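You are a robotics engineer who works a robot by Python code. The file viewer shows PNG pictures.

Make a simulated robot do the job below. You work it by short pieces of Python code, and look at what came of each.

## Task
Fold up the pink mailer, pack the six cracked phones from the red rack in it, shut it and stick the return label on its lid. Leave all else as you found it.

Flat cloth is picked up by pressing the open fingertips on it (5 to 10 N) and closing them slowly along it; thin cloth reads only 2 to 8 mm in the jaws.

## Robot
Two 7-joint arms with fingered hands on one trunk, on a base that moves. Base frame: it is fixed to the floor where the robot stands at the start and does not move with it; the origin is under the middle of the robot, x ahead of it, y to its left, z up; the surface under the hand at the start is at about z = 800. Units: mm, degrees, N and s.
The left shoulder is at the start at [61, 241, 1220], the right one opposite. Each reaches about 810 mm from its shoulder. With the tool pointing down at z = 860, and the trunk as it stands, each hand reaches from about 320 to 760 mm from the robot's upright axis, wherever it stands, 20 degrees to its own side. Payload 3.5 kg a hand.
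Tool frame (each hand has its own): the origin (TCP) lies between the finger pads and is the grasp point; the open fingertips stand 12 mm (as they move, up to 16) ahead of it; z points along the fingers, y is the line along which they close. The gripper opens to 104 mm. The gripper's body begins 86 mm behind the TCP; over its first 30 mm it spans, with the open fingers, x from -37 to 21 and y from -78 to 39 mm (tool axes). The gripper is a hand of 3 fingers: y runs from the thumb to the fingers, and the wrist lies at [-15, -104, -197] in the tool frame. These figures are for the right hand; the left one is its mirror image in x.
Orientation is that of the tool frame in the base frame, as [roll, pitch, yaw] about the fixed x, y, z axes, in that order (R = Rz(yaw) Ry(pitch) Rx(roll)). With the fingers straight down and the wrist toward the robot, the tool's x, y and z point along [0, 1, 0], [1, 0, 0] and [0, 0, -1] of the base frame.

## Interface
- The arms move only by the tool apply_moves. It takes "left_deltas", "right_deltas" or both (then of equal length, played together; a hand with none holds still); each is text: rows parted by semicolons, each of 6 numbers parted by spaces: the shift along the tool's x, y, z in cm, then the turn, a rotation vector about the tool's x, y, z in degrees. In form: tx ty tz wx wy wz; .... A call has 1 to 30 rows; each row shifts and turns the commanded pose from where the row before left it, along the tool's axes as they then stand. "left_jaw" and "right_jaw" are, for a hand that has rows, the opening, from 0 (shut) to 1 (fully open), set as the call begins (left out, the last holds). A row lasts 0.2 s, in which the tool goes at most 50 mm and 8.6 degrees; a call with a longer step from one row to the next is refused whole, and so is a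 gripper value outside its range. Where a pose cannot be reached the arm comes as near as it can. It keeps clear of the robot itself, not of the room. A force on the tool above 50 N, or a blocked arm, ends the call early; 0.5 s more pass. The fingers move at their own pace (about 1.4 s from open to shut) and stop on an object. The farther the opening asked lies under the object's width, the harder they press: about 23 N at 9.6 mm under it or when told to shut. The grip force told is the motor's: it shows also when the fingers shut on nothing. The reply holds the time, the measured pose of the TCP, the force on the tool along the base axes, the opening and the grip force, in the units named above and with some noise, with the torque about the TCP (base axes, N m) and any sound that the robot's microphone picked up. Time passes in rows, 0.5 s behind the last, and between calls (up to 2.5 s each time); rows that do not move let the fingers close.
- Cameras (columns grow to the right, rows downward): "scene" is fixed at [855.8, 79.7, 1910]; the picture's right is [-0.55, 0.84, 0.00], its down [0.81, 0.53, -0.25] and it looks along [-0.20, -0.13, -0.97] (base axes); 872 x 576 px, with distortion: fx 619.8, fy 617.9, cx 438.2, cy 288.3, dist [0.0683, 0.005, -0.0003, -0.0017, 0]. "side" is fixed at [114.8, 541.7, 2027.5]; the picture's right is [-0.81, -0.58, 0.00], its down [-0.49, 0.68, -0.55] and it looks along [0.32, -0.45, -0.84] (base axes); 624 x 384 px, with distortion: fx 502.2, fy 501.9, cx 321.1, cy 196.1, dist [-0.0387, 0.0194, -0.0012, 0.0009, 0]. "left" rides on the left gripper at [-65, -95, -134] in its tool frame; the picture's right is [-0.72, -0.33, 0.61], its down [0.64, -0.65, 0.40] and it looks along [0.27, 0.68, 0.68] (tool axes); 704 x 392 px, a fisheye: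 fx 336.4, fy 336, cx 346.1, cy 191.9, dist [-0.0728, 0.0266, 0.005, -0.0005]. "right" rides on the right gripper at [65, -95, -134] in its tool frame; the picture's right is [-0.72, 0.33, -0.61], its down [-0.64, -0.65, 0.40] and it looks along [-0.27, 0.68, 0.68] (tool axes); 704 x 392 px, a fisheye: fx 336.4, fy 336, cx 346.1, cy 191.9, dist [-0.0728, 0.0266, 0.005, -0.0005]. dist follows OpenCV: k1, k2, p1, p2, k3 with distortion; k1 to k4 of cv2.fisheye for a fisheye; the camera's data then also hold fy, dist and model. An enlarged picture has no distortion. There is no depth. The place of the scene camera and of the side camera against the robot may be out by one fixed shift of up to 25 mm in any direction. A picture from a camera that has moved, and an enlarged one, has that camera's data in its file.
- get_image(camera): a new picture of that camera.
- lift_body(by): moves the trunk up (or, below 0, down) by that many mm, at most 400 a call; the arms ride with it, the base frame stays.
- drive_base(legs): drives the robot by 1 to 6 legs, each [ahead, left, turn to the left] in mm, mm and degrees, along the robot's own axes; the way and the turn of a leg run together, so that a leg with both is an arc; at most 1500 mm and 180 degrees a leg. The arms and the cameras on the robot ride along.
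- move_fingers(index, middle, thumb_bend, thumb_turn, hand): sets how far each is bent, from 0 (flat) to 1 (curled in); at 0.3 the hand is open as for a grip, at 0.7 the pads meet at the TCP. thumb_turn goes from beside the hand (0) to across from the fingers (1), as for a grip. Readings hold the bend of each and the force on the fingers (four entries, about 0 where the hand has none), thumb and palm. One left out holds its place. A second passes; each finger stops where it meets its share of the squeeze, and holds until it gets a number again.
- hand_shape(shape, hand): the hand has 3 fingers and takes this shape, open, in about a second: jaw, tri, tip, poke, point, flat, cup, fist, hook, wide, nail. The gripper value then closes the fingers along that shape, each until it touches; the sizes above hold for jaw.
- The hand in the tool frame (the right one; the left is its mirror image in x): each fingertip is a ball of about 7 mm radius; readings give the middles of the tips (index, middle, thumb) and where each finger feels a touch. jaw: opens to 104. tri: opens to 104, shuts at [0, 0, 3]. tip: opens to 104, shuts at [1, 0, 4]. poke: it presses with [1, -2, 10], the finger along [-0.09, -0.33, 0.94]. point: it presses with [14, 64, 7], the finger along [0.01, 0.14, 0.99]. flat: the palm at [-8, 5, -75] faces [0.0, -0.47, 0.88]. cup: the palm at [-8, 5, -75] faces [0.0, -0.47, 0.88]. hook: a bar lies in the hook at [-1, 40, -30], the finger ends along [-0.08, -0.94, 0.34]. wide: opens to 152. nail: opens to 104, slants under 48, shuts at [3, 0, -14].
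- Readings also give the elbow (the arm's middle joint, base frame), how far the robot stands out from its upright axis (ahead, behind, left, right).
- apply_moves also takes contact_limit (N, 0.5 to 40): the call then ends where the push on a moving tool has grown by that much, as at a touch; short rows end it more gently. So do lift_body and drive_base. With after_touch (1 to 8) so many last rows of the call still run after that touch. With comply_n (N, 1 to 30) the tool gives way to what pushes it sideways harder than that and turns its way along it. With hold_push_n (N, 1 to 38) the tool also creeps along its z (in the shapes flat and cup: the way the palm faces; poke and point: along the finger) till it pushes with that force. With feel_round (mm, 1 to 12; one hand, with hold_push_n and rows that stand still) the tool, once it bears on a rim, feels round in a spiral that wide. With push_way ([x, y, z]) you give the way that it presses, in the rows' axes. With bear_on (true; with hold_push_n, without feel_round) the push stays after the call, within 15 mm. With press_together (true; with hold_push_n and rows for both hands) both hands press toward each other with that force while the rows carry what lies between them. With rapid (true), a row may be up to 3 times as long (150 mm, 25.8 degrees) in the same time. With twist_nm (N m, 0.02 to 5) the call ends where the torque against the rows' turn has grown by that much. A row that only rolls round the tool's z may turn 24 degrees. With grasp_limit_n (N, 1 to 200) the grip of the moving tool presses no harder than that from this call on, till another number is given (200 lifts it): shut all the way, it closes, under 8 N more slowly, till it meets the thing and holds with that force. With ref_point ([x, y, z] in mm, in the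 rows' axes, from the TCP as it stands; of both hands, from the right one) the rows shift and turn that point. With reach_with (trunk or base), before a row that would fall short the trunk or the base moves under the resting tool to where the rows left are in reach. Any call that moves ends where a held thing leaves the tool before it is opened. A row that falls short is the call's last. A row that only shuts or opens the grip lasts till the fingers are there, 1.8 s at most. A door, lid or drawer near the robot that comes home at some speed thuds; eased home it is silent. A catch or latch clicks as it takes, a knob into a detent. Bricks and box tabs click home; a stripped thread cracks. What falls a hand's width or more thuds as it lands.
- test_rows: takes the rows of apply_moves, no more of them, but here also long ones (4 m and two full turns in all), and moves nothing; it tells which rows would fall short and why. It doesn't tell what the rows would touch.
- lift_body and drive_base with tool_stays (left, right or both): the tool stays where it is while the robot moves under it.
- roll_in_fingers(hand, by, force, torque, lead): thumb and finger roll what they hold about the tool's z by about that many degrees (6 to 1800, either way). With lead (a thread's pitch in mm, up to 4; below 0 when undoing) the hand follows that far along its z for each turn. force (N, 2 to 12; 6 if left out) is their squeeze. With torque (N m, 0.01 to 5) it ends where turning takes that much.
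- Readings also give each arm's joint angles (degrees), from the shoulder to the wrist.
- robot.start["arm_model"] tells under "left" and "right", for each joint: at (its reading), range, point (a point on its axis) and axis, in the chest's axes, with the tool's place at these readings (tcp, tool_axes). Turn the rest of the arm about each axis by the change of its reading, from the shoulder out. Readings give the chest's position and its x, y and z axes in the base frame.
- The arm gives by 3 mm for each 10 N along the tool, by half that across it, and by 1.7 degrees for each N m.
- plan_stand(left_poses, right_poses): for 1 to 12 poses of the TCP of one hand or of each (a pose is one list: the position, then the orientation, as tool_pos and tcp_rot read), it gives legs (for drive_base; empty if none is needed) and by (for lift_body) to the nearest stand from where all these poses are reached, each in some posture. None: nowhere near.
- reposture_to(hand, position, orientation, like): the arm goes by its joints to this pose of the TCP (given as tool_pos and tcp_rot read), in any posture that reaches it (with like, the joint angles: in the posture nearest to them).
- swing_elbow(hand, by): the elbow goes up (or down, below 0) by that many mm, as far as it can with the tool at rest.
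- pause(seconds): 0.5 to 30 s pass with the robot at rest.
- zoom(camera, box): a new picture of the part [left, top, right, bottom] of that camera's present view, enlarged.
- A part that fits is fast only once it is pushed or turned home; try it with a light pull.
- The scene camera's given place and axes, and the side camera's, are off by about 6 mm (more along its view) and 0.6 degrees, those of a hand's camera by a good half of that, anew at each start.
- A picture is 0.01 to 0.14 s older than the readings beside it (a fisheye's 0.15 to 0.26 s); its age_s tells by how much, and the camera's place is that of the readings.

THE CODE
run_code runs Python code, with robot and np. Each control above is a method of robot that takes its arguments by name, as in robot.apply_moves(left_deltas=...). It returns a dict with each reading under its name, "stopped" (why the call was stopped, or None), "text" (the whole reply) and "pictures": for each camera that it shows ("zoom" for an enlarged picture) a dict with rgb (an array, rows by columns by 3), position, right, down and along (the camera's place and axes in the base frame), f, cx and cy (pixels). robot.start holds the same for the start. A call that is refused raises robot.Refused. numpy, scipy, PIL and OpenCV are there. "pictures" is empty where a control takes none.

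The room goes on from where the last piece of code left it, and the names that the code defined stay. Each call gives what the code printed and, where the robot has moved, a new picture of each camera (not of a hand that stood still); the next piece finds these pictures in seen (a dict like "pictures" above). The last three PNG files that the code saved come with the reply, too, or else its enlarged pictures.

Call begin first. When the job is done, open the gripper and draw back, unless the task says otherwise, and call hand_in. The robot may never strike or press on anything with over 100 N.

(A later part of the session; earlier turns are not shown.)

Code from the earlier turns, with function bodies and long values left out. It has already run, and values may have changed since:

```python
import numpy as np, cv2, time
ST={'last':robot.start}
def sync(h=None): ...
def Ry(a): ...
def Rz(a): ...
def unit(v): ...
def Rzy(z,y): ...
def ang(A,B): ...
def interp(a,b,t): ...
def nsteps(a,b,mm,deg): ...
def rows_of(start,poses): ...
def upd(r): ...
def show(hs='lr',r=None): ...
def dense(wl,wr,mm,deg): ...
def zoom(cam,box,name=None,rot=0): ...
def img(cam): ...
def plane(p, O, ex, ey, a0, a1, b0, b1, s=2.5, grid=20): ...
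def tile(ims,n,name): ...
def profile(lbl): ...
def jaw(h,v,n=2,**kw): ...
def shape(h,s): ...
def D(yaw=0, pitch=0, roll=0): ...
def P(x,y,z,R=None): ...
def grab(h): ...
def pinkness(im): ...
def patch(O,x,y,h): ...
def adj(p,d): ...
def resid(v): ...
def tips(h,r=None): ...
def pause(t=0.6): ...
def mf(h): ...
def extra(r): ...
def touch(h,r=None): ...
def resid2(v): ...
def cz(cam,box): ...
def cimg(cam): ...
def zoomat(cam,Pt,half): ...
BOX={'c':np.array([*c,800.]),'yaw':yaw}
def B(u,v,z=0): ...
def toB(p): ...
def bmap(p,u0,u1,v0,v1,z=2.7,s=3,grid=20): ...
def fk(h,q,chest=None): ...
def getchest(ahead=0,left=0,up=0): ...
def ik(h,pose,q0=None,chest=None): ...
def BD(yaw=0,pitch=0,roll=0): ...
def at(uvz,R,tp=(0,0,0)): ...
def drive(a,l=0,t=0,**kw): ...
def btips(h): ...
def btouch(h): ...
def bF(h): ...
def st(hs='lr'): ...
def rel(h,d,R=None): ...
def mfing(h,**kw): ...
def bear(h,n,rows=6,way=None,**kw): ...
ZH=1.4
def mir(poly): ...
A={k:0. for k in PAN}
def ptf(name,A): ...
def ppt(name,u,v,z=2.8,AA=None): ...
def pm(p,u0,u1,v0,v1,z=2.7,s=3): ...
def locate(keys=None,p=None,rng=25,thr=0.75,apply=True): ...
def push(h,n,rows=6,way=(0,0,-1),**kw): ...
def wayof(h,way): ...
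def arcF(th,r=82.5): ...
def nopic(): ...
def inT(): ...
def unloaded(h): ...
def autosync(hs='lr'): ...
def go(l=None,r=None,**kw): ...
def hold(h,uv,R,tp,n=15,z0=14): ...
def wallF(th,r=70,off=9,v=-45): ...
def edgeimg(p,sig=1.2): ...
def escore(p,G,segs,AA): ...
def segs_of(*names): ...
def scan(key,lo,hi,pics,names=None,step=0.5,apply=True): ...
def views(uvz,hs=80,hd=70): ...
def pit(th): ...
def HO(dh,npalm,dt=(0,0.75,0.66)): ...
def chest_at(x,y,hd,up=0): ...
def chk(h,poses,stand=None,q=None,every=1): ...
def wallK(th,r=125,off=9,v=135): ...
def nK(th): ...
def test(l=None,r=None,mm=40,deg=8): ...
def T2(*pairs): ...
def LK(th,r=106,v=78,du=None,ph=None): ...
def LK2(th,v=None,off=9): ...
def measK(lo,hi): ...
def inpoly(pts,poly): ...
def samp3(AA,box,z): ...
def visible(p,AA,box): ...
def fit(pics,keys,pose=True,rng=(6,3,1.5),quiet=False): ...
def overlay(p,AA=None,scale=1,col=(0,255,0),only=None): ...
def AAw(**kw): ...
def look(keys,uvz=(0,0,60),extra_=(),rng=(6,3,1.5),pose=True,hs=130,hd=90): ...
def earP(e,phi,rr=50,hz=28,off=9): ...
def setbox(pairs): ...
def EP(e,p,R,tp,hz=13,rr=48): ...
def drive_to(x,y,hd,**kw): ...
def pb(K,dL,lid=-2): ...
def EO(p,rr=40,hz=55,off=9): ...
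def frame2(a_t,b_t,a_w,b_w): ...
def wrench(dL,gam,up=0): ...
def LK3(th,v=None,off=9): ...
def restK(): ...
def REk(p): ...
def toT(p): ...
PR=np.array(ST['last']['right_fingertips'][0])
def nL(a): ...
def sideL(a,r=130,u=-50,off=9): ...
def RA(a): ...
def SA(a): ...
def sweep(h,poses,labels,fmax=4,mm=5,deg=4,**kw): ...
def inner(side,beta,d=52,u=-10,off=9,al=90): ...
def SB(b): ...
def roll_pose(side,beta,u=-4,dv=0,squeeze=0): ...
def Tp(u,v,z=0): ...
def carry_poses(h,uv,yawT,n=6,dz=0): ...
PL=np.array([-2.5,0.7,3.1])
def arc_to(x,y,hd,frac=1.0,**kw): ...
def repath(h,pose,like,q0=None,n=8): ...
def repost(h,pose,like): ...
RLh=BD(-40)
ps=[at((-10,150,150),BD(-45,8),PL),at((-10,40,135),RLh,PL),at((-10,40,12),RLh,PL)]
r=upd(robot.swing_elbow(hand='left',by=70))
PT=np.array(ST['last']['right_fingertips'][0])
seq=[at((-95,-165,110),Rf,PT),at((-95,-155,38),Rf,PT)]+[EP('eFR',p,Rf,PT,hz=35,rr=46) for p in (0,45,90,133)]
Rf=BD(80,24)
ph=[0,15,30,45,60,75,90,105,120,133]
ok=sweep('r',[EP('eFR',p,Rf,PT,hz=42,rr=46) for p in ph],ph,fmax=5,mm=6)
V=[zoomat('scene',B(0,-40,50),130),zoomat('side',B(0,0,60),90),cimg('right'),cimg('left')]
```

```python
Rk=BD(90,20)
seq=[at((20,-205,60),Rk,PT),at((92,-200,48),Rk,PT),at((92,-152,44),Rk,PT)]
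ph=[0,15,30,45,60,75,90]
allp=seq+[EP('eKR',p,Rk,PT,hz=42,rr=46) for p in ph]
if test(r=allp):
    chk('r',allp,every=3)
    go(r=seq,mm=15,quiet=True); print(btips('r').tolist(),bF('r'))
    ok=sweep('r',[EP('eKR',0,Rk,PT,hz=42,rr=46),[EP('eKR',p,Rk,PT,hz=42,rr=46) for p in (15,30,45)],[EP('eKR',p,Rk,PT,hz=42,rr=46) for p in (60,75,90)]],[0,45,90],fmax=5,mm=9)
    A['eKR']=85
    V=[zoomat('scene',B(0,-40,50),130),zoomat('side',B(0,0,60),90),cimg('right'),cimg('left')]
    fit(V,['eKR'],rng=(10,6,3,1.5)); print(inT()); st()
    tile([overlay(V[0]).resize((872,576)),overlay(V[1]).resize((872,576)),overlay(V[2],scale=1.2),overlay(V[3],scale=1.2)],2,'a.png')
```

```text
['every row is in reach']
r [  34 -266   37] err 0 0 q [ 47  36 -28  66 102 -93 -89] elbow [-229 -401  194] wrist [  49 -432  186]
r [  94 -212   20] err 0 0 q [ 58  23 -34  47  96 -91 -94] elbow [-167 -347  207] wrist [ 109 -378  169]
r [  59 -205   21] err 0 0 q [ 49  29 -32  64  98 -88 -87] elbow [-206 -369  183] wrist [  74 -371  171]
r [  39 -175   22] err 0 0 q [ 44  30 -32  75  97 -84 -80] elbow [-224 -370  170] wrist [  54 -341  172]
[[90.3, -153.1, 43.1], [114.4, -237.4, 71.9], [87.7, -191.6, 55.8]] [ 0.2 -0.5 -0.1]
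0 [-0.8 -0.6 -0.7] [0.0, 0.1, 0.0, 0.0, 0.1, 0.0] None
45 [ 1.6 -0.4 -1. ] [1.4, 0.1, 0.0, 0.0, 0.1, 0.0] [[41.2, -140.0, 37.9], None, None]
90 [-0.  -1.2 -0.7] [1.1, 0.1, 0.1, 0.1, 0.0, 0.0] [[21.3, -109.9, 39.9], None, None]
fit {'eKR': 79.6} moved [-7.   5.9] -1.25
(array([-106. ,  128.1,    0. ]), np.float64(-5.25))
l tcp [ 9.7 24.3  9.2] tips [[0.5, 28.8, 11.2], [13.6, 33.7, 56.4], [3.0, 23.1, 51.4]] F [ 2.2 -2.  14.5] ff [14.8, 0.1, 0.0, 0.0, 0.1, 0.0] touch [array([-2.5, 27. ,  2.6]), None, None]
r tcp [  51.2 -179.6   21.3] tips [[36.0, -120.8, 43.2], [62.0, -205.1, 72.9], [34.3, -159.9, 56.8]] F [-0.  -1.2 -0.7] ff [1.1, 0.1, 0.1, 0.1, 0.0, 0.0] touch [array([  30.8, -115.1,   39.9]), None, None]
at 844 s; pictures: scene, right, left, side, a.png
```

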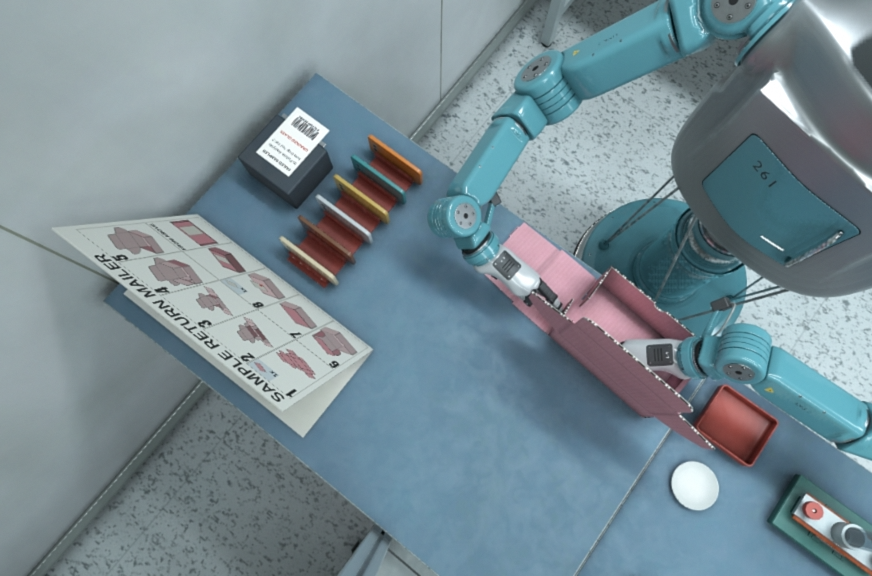

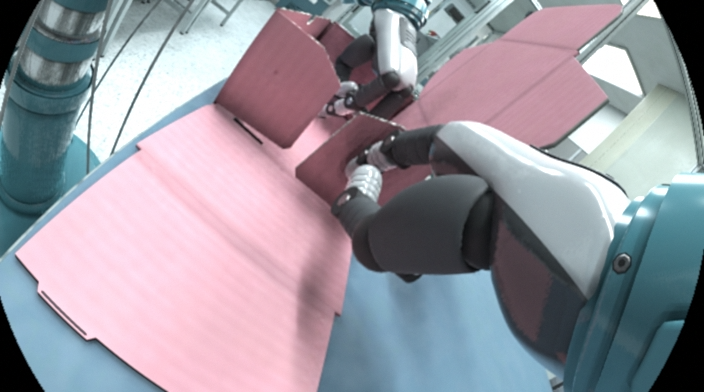

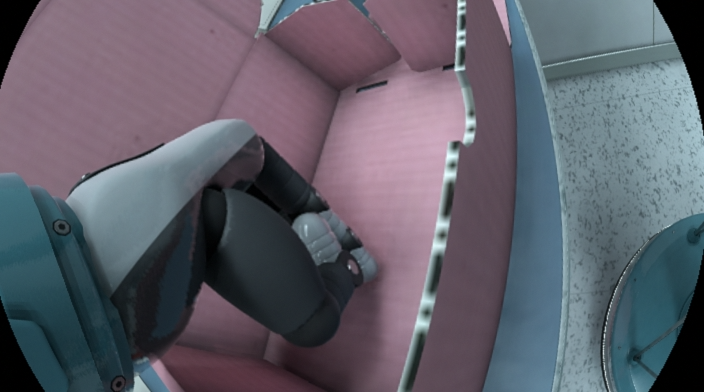

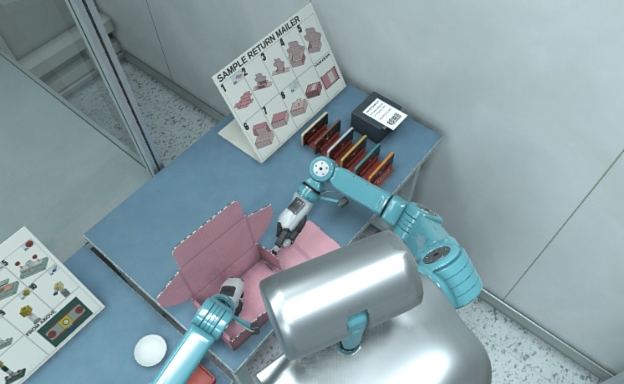

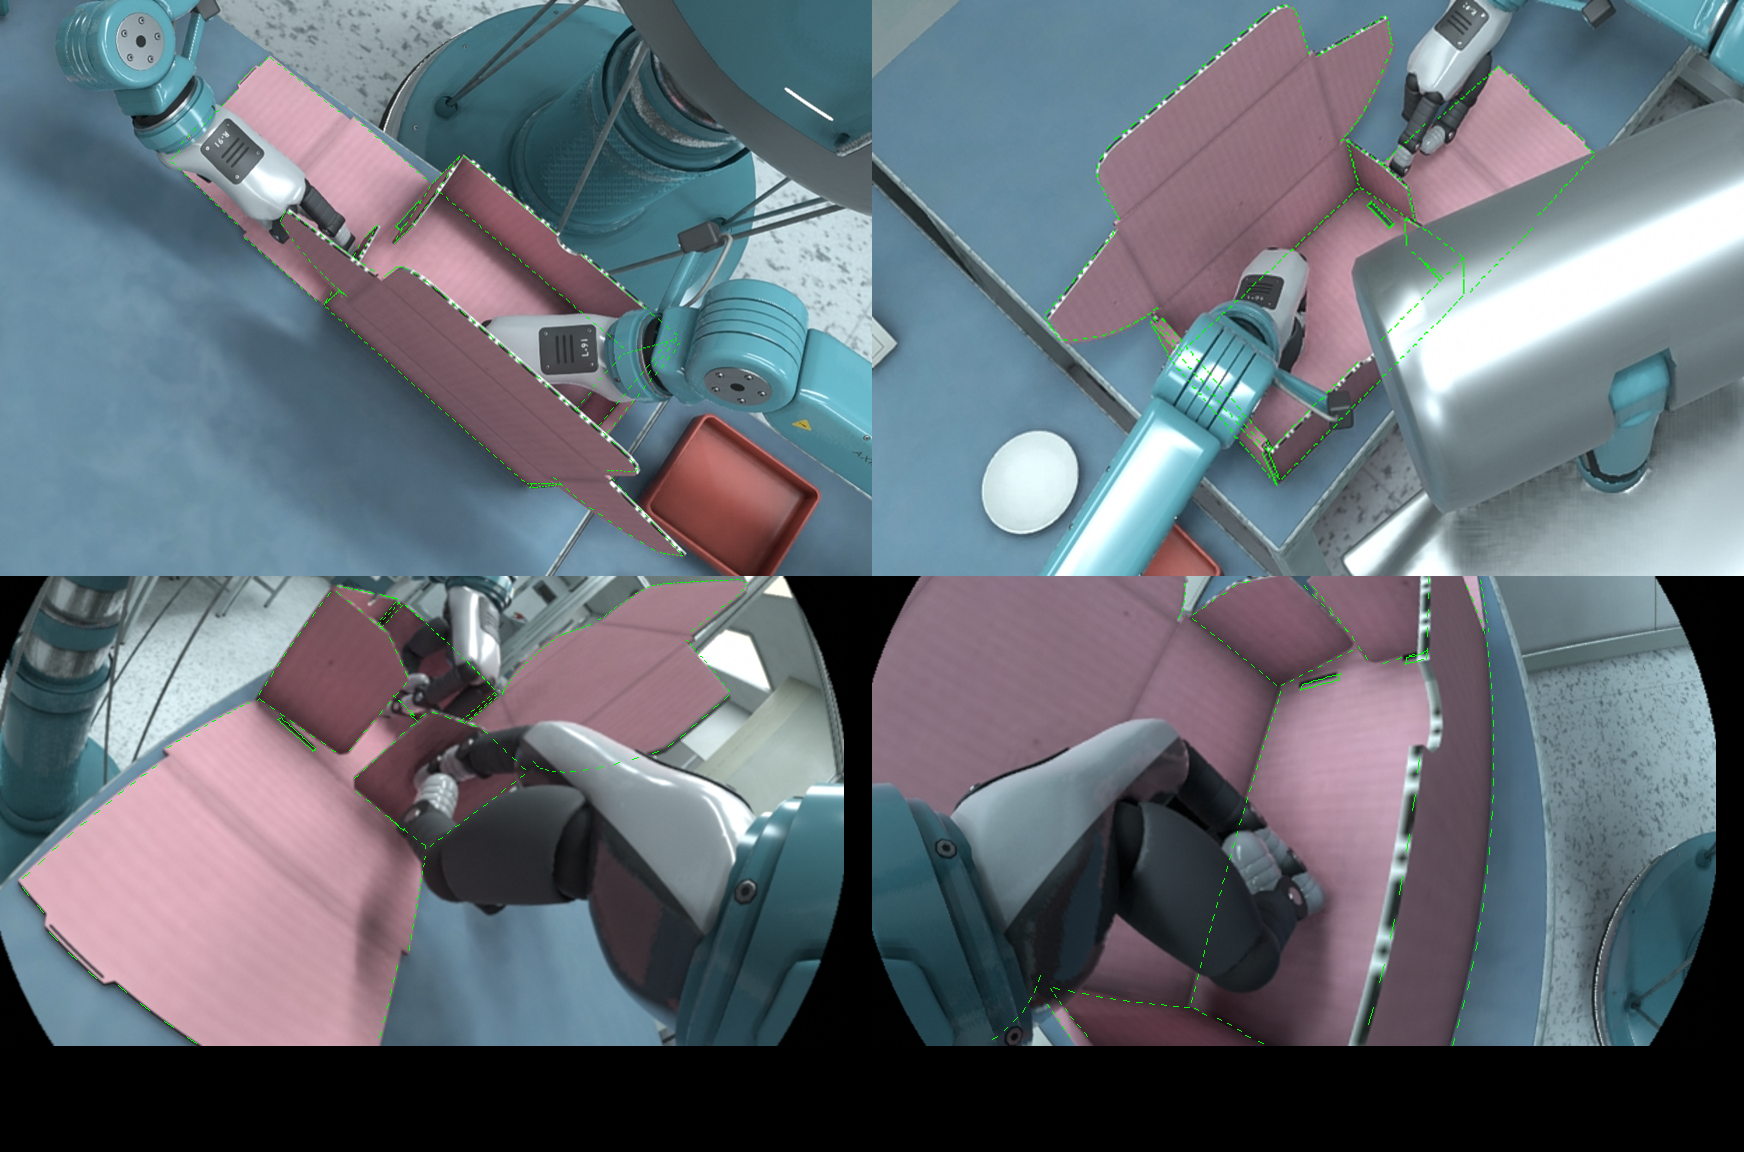

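```python
Rk2=BD(72,20)
ok=sweep('r',[[EP('eKR',90,BD(82,20),PT,hz=42,rr=46),EP('eKR',105,Rk2,PT,hz=42,rr=46)],[EP('eKR',p,Rk2,PT,hz=42,rr=46) for p in (120,134)]],[105,134],fmax=5,mm=8)
A['eKR']=125
V=[zoomat('scene',B(0,-40,50),130),zoomat('side',B(0,0,60),90),cimg('right'),cimg('left')]
fit(V,['eKR'],rng=(8,4,1.5)); print(inT()); st()
go(r=[EP('eKR',p,Rk2,PT,hz=42,rr=46) for p in (110,90,70)],mm=10,quiet=True)
go(r=at((0,-175,60),BD(80,20),PT),mm=12,quiet=True)
A['eKR']=88
V=[zoomat('scene',B(0,-40,50),130),zoomat('side',B(0,0,60),90),cimg('right'),cimg('left')]
fit(V,['eKR','eFR'],rng=(8,4,1.5)); print(inT()); st()
tile([overlay(V[0]).resize((872,576)),overlay(V[1]).resize((872,576)),overlay(V[2],scale=1.2),overlay(V[3],scale=1.2)],2,'a.png')
```

```text
105 [ 0.  -1.3  0.3] [0.9, 0.0, 0.0, 0.0, 0.1, 0.0] [[27.6, -98.0, 39.8], None, None]
134 [-0.9 -1.1 -0.1] [1.4, 0.1, 0.0, 0.1, 0.0, 0.0] [[37.0, -77.6, 39.2], None, None]
fit {'eKR': 131.4} moved [0. 0.] 0.0
(array([-106. ,  128.1,    0. ]), np.float64(-5.25))
l tcp [ 9.8 24.6  7.9] tips [[0.7, 28.9, 10.2], [13.9, 34.0, 55.1], [3.3, 23.3, 50.1]] F [ 0.7  0.1 12. ] ff [12.8, 0.1, 0.0, 0.0, 0.1, 0.0] touch [array([-0.7, 26.4,  2.1]), None, None]
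r tcp [  26.1 -143.3   22.1] tips [[32.3, -84.3, 43.4], [28.0, -170.6, 73.8], [16.7, -118.9, 57.5]] F [-0.9 -1.1 -0.1] ff [1.4, 0.1, 0.0, 0.1, 0.0, 0.0] touch [array([ 37. , -77.6,  39.2]), None, None]
fit {'eKR': 86.0, 'eFR': 97.2} moved [ 0.1 -0.4] 0.15
(array([-105.9,  127.7,    0. ]), np.float64(-5.1))
l tcp [ 9.4 25.1  8.2] tips [[0.1, 29.1, 10.2], [13.4, 34.5, 55.4], [2.8, 23.9, 50.4]] F [ 1.3 -1.4 14.5] ff [14.1, 0.1, 0.0, 0.0, 0.0, 0.0] touch [array([-1.9, 27.5,  2.1]), None, None]
r tcp [   2.7 -237.7   36.6] tips [[-1.3, -177.1, 57.9], [8.4, -264.6, 88.3], [-10.0, -214.9, 72.0]] F [ 0.7 -0.2  0.1] ff [0.0, 0.1, 0.1, 0.0, 0.0, 0.1] touch None
at 850 s; pictures: scene, right, side, a.png
```

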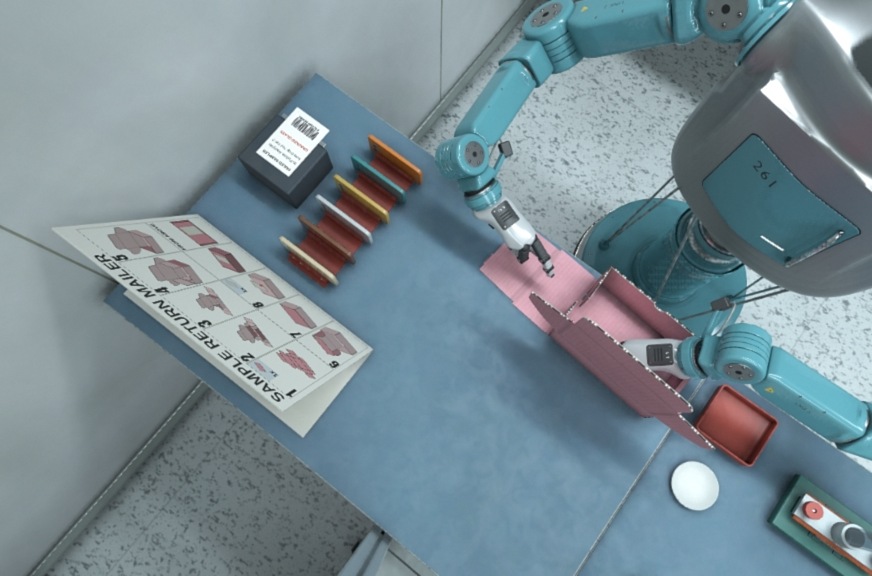

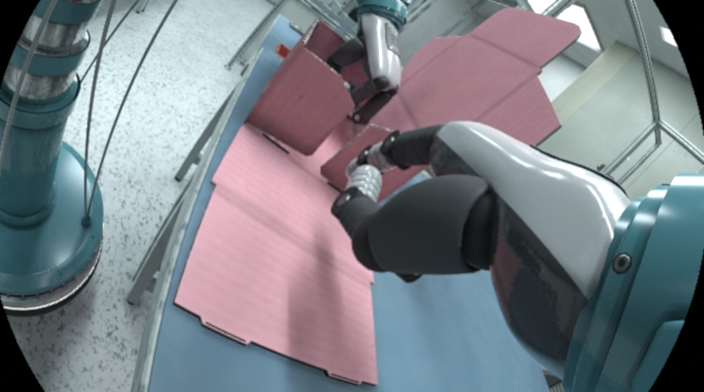

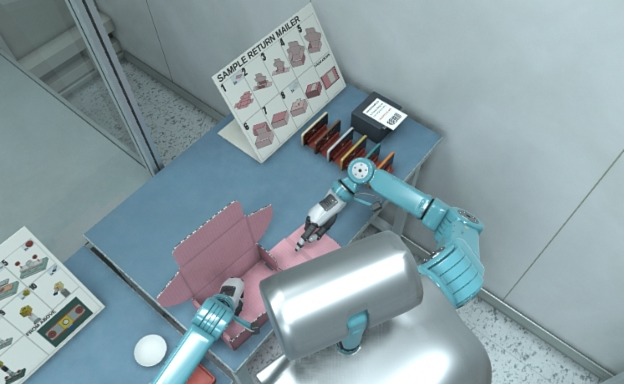

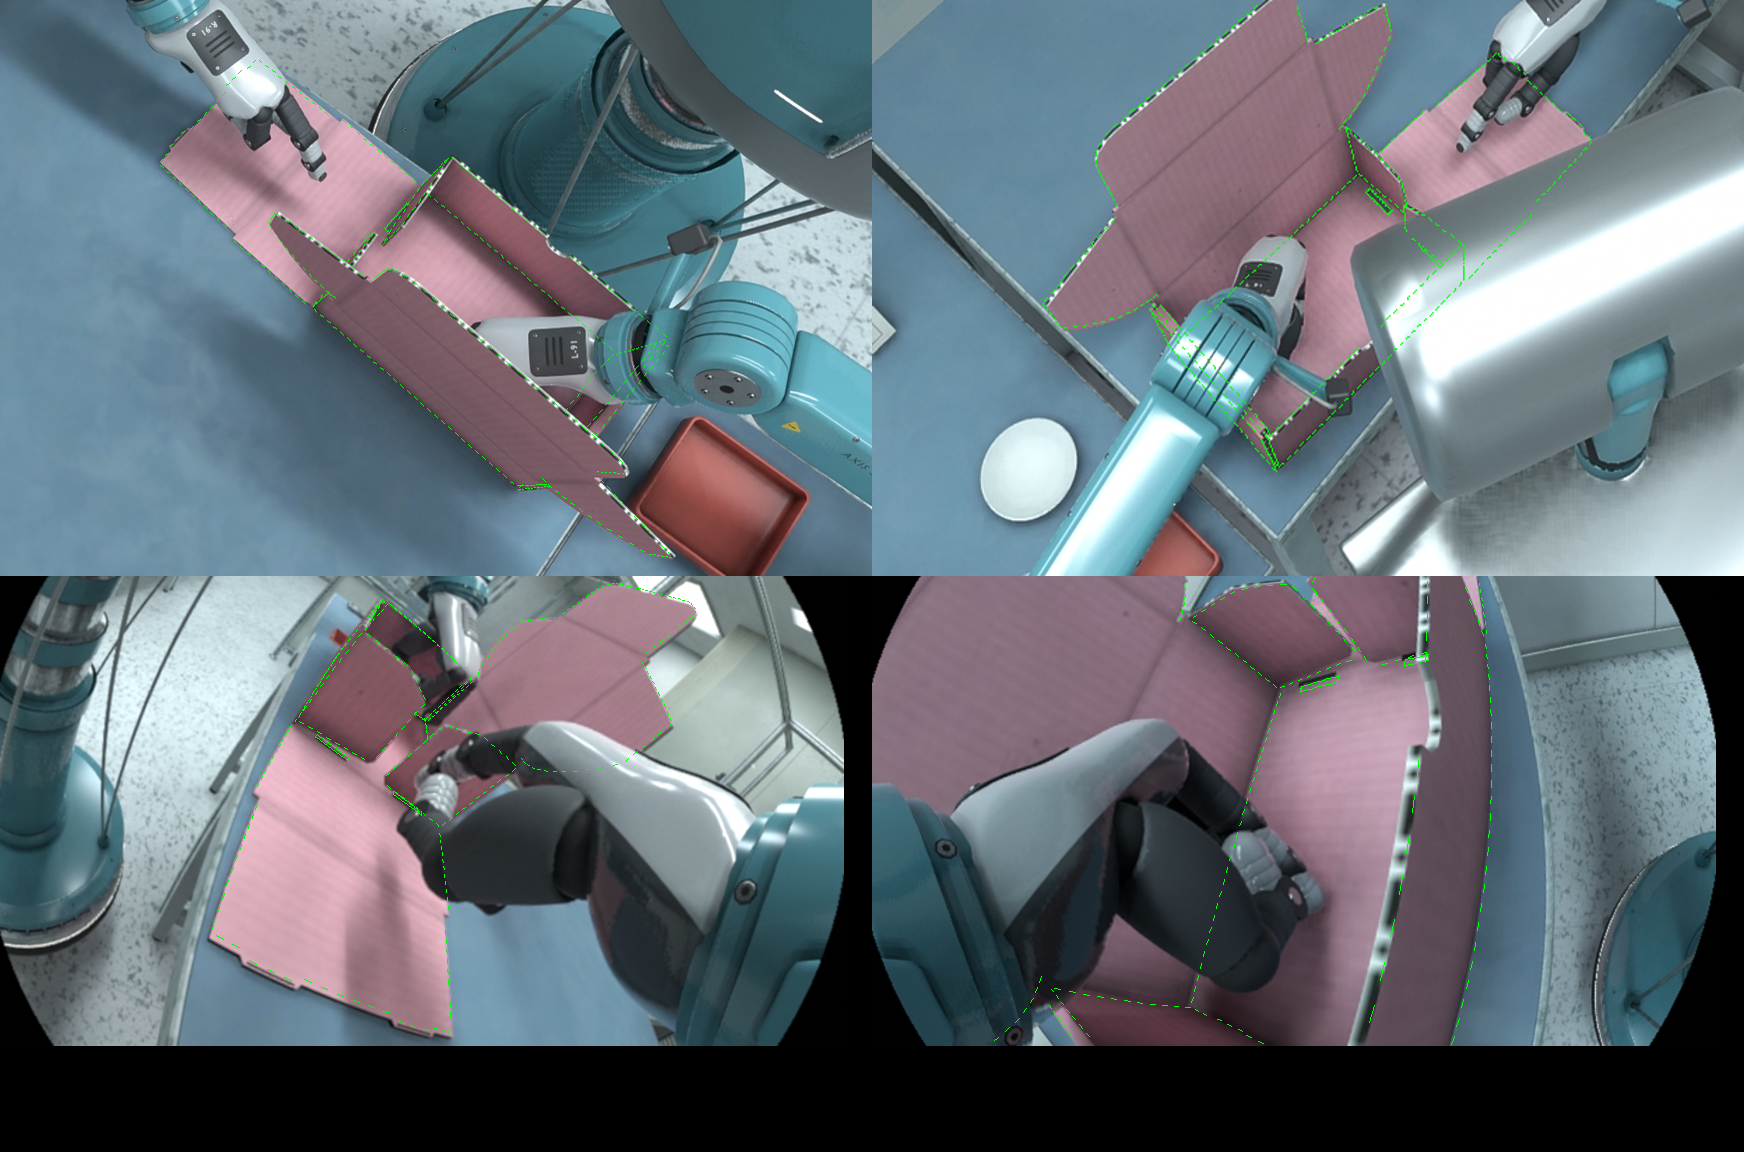

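```python
Rp=BD(70,-8)
seq=[at((-20,-150,115),BD(75,5),PT),at((-30,-78,110),Rp,PT),at((-30,-78,66),Rp,PT)]
if test(r=seq+[at((-30,-102,66),Rp,PT)]):
    go(r=seq[:2],mm=15,quiet=True); go(r=seq[2],mm=8,quiet=True); print(btips('r').tolist(),bF('r'),ST['last']['right_finger forces'])
    sweep('r',[at((-30,v,66),Rp,PT) for v in (-92,-97,-102)],[-92,-97,-102],fmax=4,mm=3)
    print(btips('r').tolist())
    go(r=at((-35,-78,68),Rp,PT),mm=8,quiet=True)
    sync('l'); go(l=rel('l',(0,0,22)),mm=6,quiet=True); sync('l')
    A['eFR']=91
    V=[zoomat('scene',B(0,-40,50),130),zoomat('side',B(0,0,60),90),cimg('right'),cimg('left')]
    fit(V,['eKR','eFR','F'],rng=(6,3,1.5)); print(inT()); st()
    tile([overlay(V[0]).resize((872,576)),overlay(V[1]).resize((872,576)),overlay(V[2],scale=1.2),overlay(V[3],scale=1.2)],2,'a.png')
```

```text
['every row is in reach']
[[-31.9, -82.2, 64.0], [-29.4, -147.3, 130.5], [-43.2, -107.4, 94.6]] [-1.1  0.6 -0.5] [0.0, 0.0, 0.1, 0.0, 0.0, 0.0]
-92 [-0.5 -0.8 -0.5] [0.1, 0.0, 0.0, 0.1, 0.1, 0.2] None
-97 [-0.2  0.8  0.6] [0.2, 0.0, 0.0, 0.1, 0.0, 0.1] None
-102 [ 1.8 -0.2  0.1] [0.2, 0.0, 0.1, 0.0, 0.0, 0.0] None
[[-30.7, -104.8, 65.6], [-28.2, -169.9, 132.1], [-42.0, -130.0, 96.2]]
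fit {'eKR': 87.1, 'eFR': 86.1, 'F': 86.7} moved [0.3 0.4] -0.15
(array([-105.6,  128.1,    0. ]), np.float64(-5.25))
l tcp [ 7.8 26.  24.6] tips [[5.9, 24.6, 21.3], [12.1, 35.2, 71.8], [1.5, 24.6, 66.8]] F [ 0.1 -0.4 -0.1] ff [0.1, 0.0, 0.0, 0.1, 0.1, 0.0] touch None
r tcp [ -42.  -144.9   76. ] tips [[-34.7, -81.6, 67.1], [-32.0, -146.7, 133.6], [-45.9, -106.9, 97.7]] F [ 0.5  0.1 -0.1] ff [0.1, 0.1, 0.0, 0.0, 0.0, 0.0] touch None
at 861 s; pictures: scene, right, left, side, a.png
```

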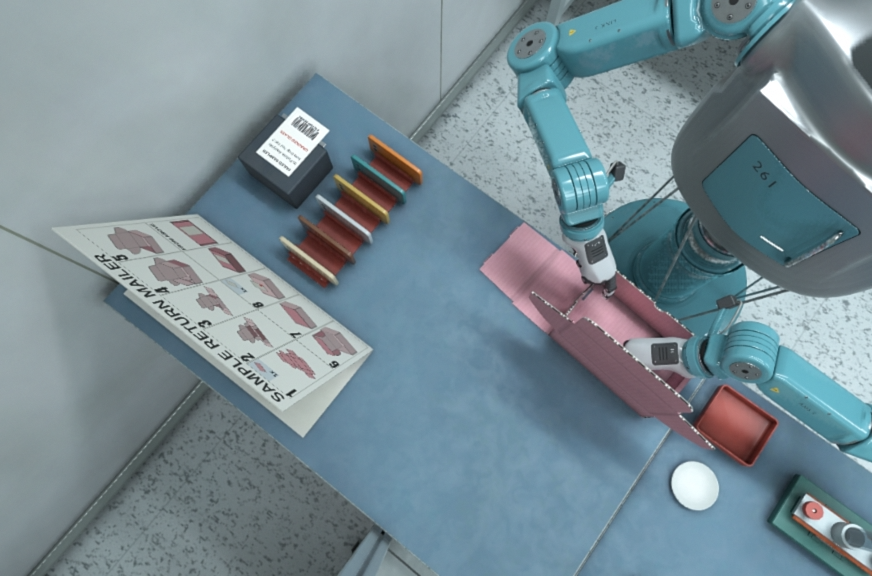

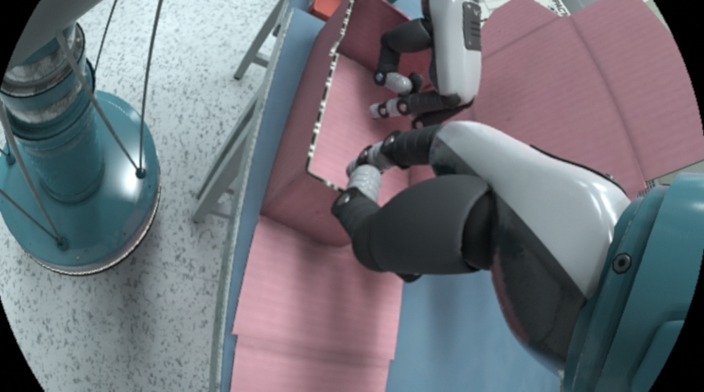

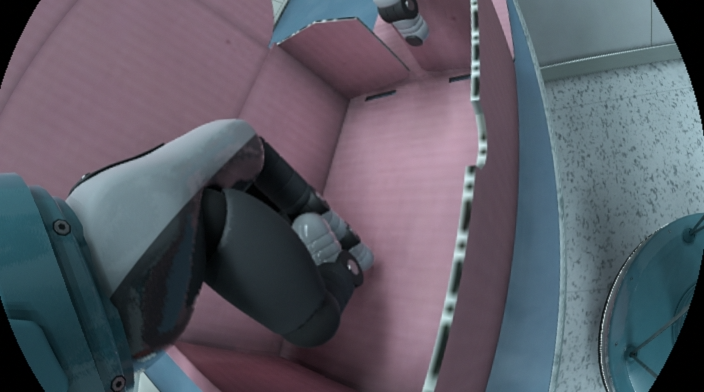

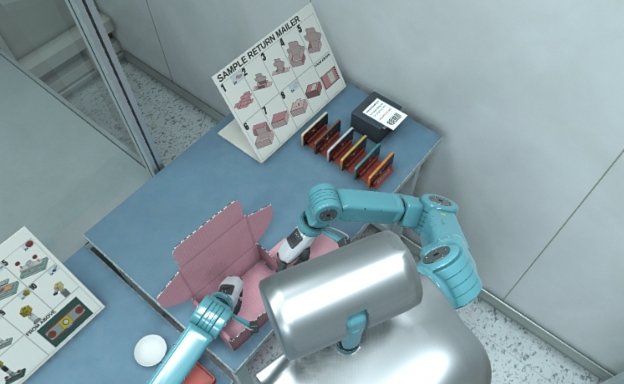

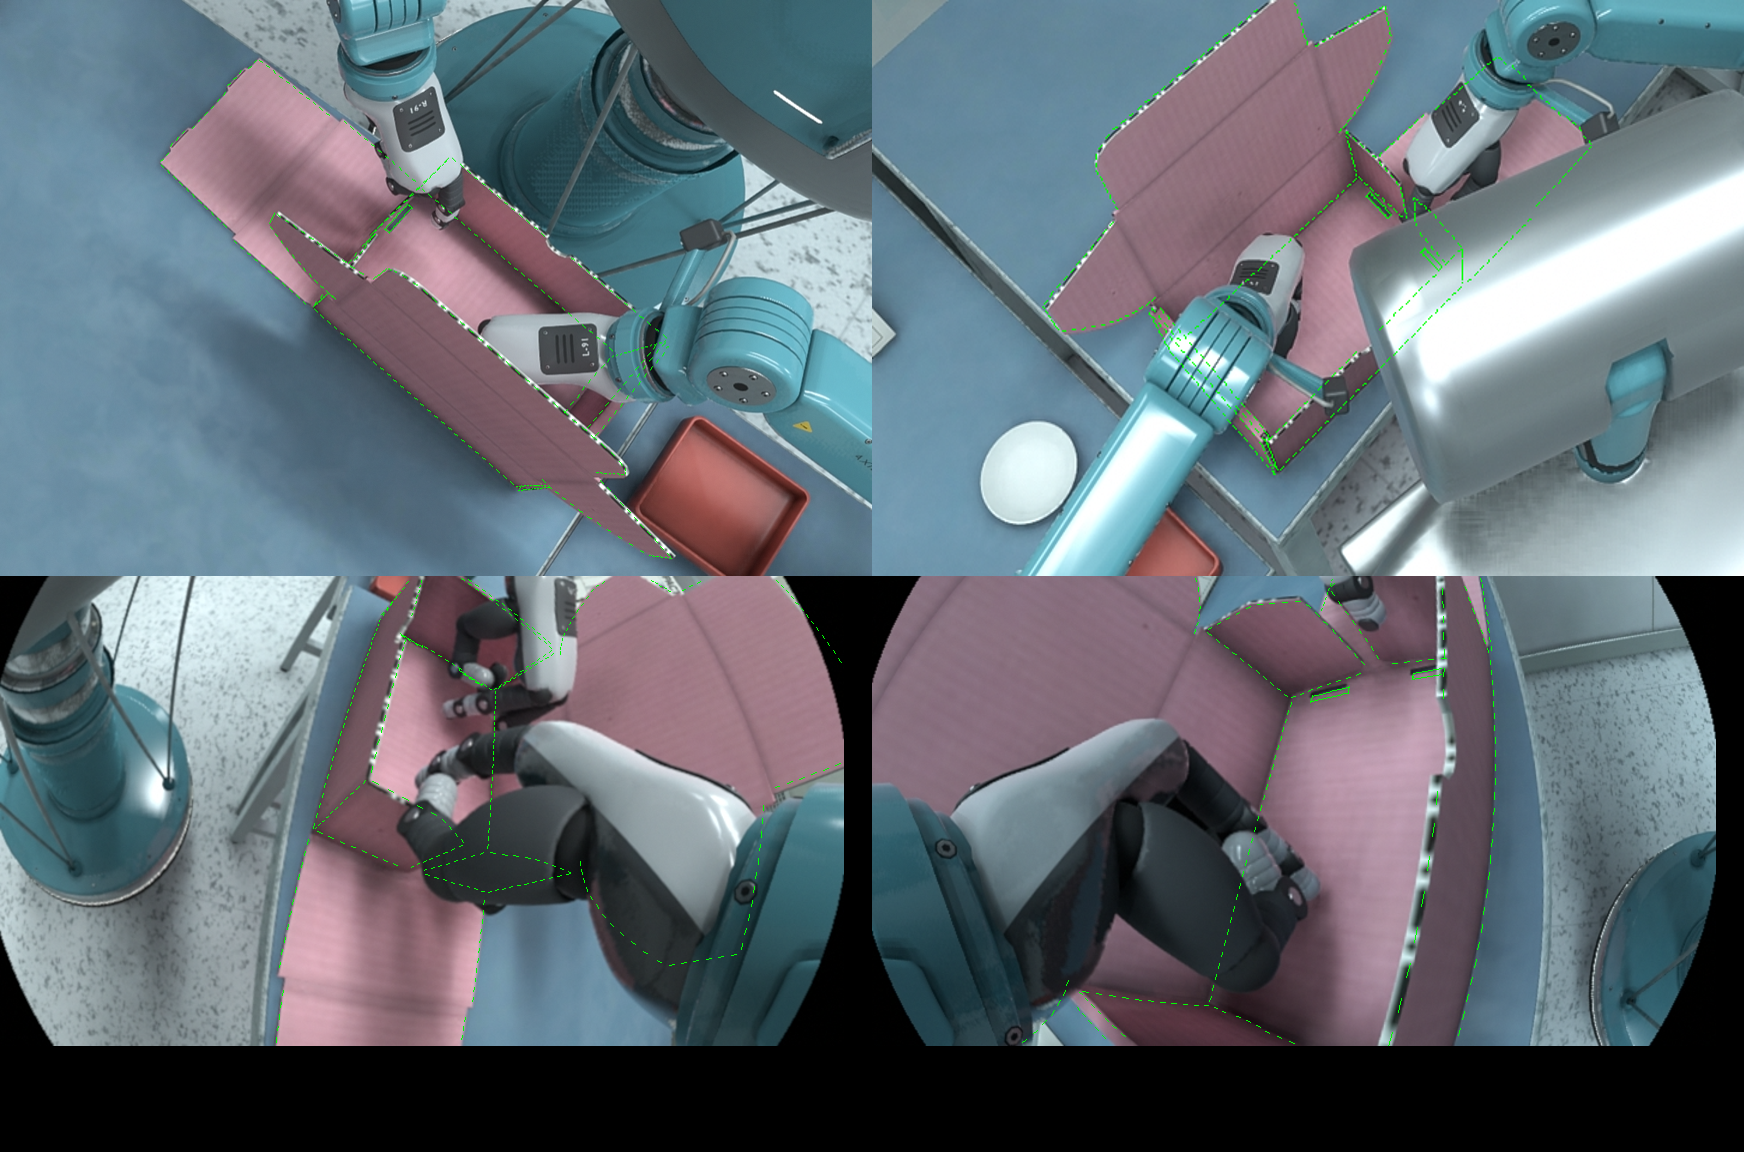

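```python
go(r=at((-58,-76,66),Rp,PT),mm=8,quiet=True)
go(r=at((-85,-76,66),Rp,PT),mm=4,quiet=True); print(btips('r').tolist(),bF('r'),ST['last']['right_finger forces'])
go(r=[at((-68,-76,68),Rp,PT),at((-68,-76,115),Rp,PT)],mm=12,quiet=True)
c=B(-12,0,0); BOX['c']=c; BOX['yaw']-=5
V=[zoomat('scene',B(0,-40,50),130),zoomat('side',B(0,0,60),90),cimg('right'),cimg('left')]
fit(V,[],rng=(10,6,3,1.5)); fit(V,['eKR','eFR','F'],rng=(3,1.5)); print(inT()); st()
print('corner',np.round(toT(B(-65,-279,0)),1),np.round(toT(B(-69,-109,0)),1))
tile([overlay(V[0]).resize((872,576)),overlay(V[1]).resize((872,576)),overlay(V[2],scale=1.2),overlay(V[3],scale=1.2)],2,'a.png')
```

```text
[[-86.2, -78.5, 64.8], [-83.6, -143.6, 131.3], [-97.5, -103.8, 95.4]] [0.3 0.4 0.5] [0.3, 0.1, 0.0, 0.0, 0.1, 0.0]
fit {} moved [-3.4 -3.8] 1.55
fit {'eKR': 88.2, 'eFR': 86.1, 'F': 87.4} moved [-0.4 -0.1] 0.0
(array([-122.,  126.,    0.]), np.float64(-8.7))
l tcp [22.  30.9 24.2] tips [[20.7, 30.5, 21.5], [25.8, 40.3, 71.4], [15.8, 29.1, 66.4]] F [ 0.   0.7 -0.2] ff [0.0, 0.0, 0.0, 0.0, 0.2, 0.0] touch None
r tcp [ -51.9 -140.8  122.4] tips [[-48.3, -77.2, 113.4], [-41.9, -141.9, 180.1], [-58.1, -103.1, 144.1]] F [-0.   0.5  0.1] ff [0.0, 0.0, 0.0, 0.0, 0.1, 0.0] touch None
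corner [-228.4 -139.9    0. ] [-206.6   28.7    0. ]
at 866 s; pictures: scene, right, side, a.png
```

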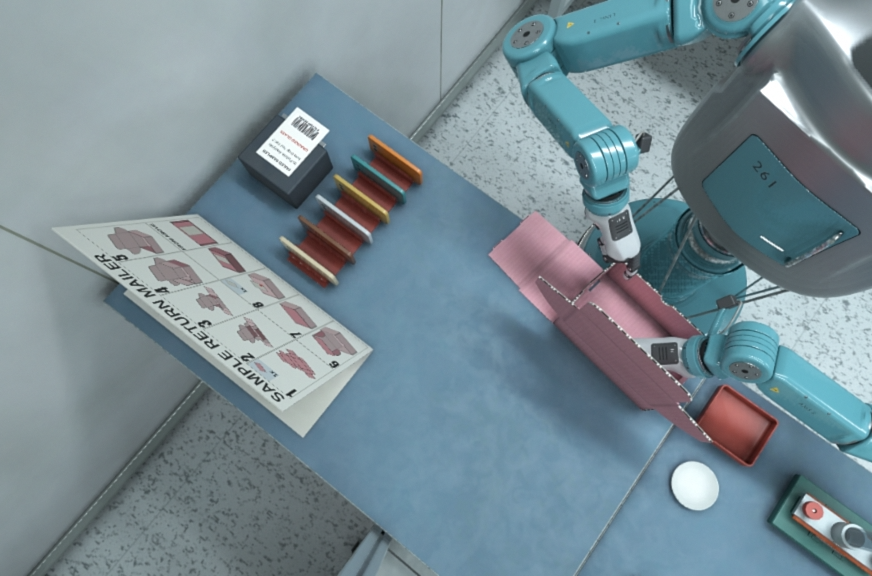

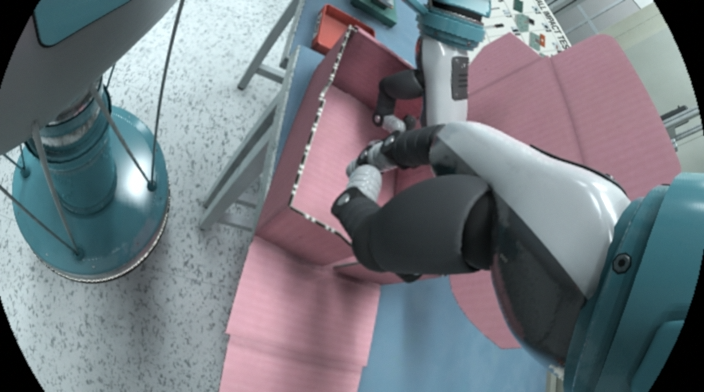

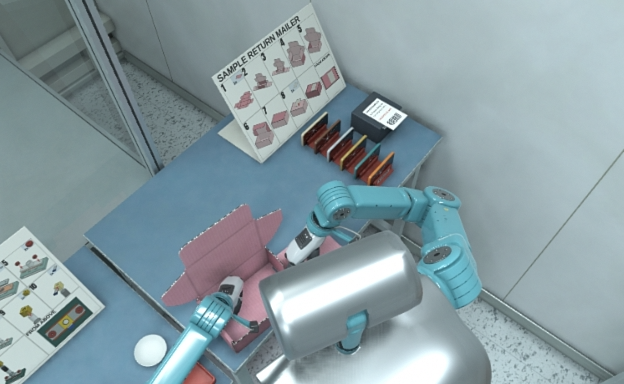

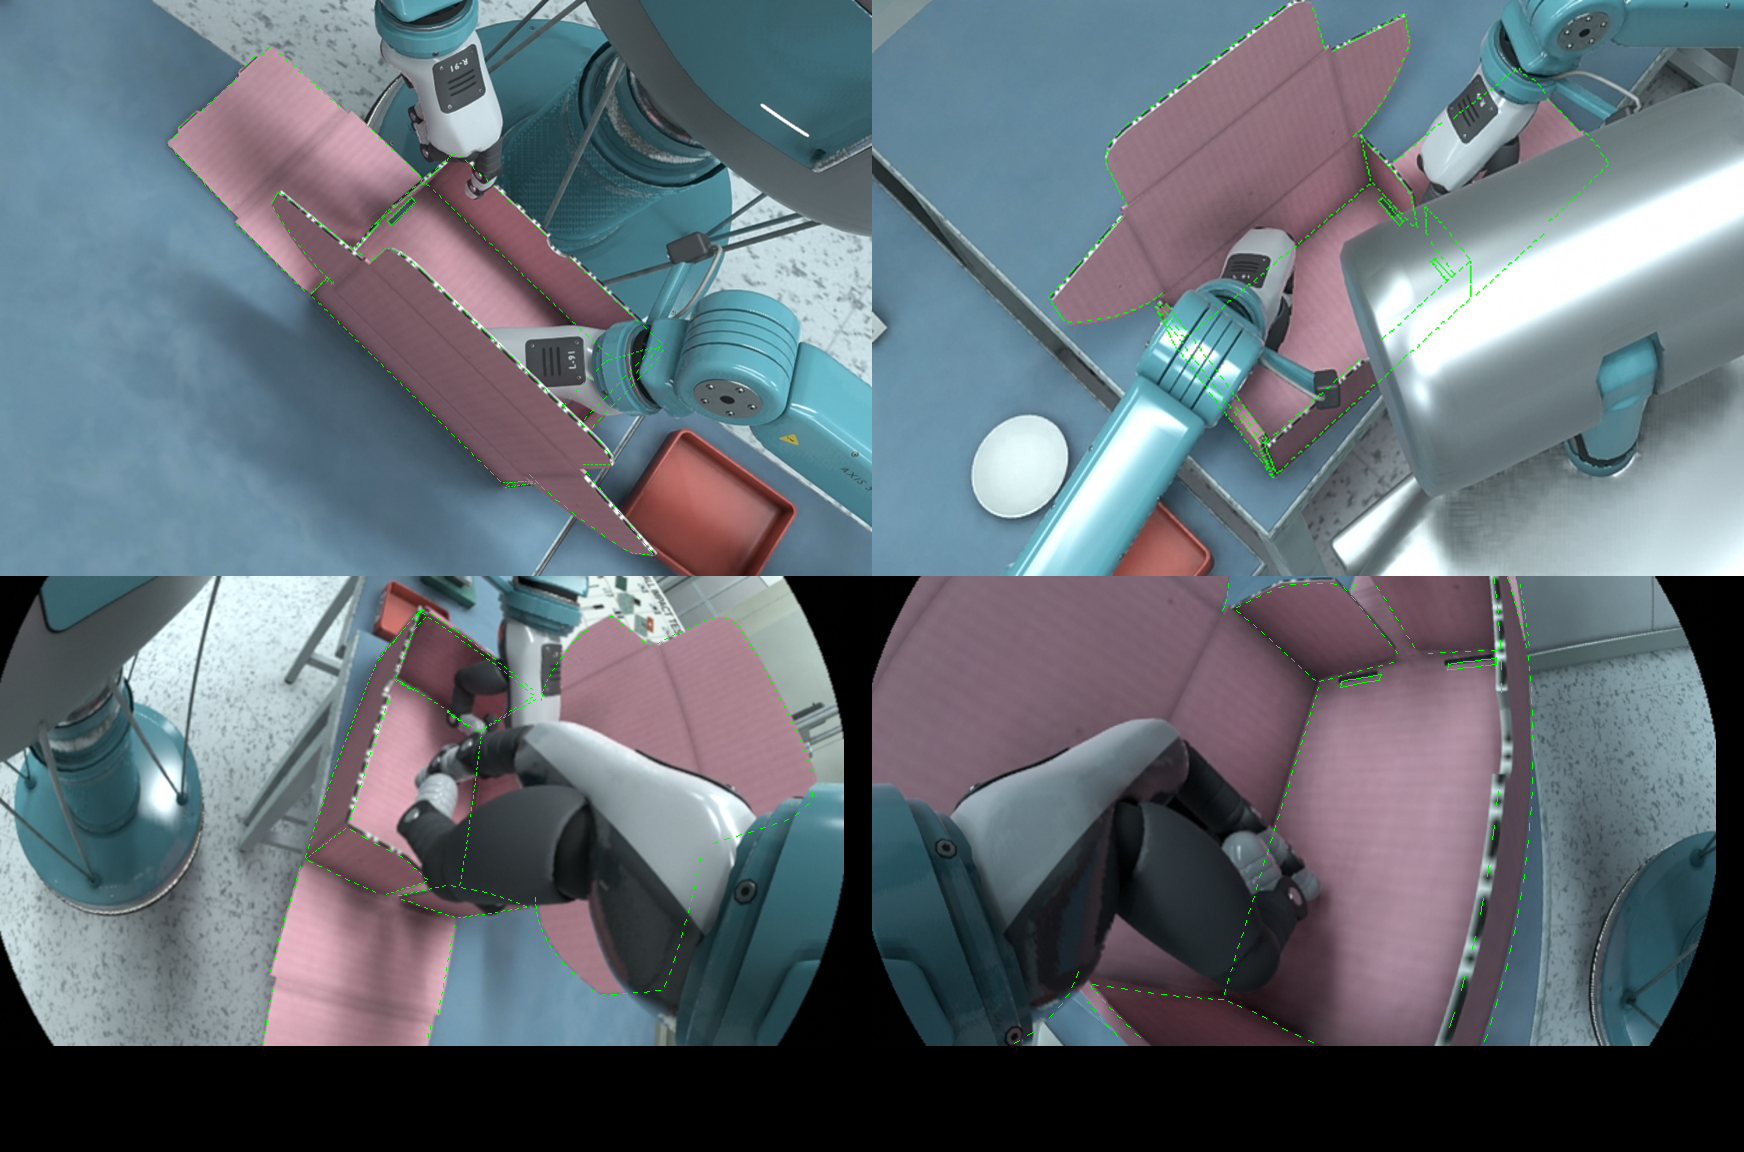

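```python
RLh=BD(-40)
go(l=at((-5,40,30),RLh,PL),mm=10,quiet=True)
hold('l',(-5,40),RLh,PL,n=13)
def sideR(a,r=149,off=9):
    t=np.radians(a); u=np.interp(a,[8,35],[-55,-35]); return np.array([u,-(109+r*np.cos(t)+off*np.sin(t)),ZH+r*np.sin(t)-off*np.cos(t)])
def RS(a): return BD(90,np.interp(a,[20,85],[20,8]),np.interp(a,[20,85],[-90,-55]))
pre=[at((-70,-170,140),BD(80,5,-20),PT),at((-100,-258,70),BD(90,20,-60),PT),at((-105,-258,-14),RS(0),PT),at((-55,-258,-14),RS(0),PT)]
p1=[at(sideR(a),RS(a),PT) for a in (0,8,20,35,50,65,80,90)]
p2=[at(inner('R',b,d=54,u=-30),BD(90,0,-45),PT) for b in (40,55,70,85,100)]
print(np.round(toB([121.7,353.9,800])))
print(test(r=pre+p1+p2)); chk('r',pre+p1+p2)
```

```text
[] None
[-393.    5.    0.]
['right hand would fall short: row 3, 4, 5, 6, 12, 13, 14, 15, 16, 17 (row 3: joint 7 at its end (1 is at the shoulder); short by 21.0 mm and 8.0 degrees; the last pose is in reach with the trunk moved by 50.0 mm; with reach_with the robot looks for a place from which the rows are in reach)']
False
r [ -66 -237  138] err 0 0 q [  4  44  11 144  80 -86 -49] elbow [-340 -452  159] wrist [-135 -348  319]
r [ -73 -319   70] err 0 0 q [ -13   17   39  116  102  -95 -138] elbow [-427 -338  103] wrist [-195 -485  158]
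r [ -82 -319    0] err 16 9 q [  -1   -3   55   99   93 -115 -172] elbow [-371 -246   74] wrist [-227 -484   48]
r [ -32 -319    0] err 15 9 q [   4    0   50   94   90 -110 -172] elbow [-345 -259   72] wrist [-179 -483   48]
r [ -32 -319    6] err 13 8 q [   4   -1   50   95   90 -111 -172] elbow [-342 -256   72] wrist [-179 -483   51]
r [ -32 -319   27] err 9 5 q [   6   -3   53   97   90 -114 -172] elbow [-332 -249   72] wrist [-180 -484   61]
r [ -23 -313   58] err 1 1 q [   8   -4   54  100   91 -115 -172] elbow [-321 -242   72] wrist [-172 -479   76]
r [ -13 -298   90] err 0 0 q [   9   -7   52  113   87 -113 -157] elbow [-315 -226   72] wrist [-167 -457  127]
r [ -14 -275  118] err 0 0 q [   9  -10   50  125   82 -112 -141] elbow [-311 -208   74] wrist [-169 -425  179]
r [ -16 -244  139] err 0 0 q [  10  -14   44  136   74 -114 -127] elbow [-303 -190   77] wrist [-167 -386  224]
r [ -18 -208  152] err 1 0 q [  11  -15   34  144   64 -115 -114] elbow [-297 -178   80] wrist [-160 -343  260]
r [ -19 -183  156] err 7 3 q [  11  -15   27  144   60 -114 -109] elbow [-296 -179   80] wrist [-146 -325  266]
r [ -19 -144  148] err 17 5 q [  14  -13    8  144   40 -115  -93] elbow [-278 -181   83] wrist [-116 -263  296]
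r [ -19 -132  138] err 16 5 q [  10  -10    3  144   38 -109  -92] elbow [-297 -189   78] wrist [-119 -248  286]
r [ -19 -122  126] err 14 4 q [   6   -8   -1  144   36 -103  -91] elbow [-318 -198   75] wrist [-124 -235  273]
r [ -19 -116  112] err 10 2 q [  2  -6  -5 144  34 -96 -91] elbow [-341 -207   73] wrist [-132 -226  259]
r [ -19 -114   98] err 5 1 q [ -2  -4  -7 144  33 -91 -92] elbow [-362 -212   74] wrist [-141 -221  245]
at 870 s; pictures: scene, left, side
```

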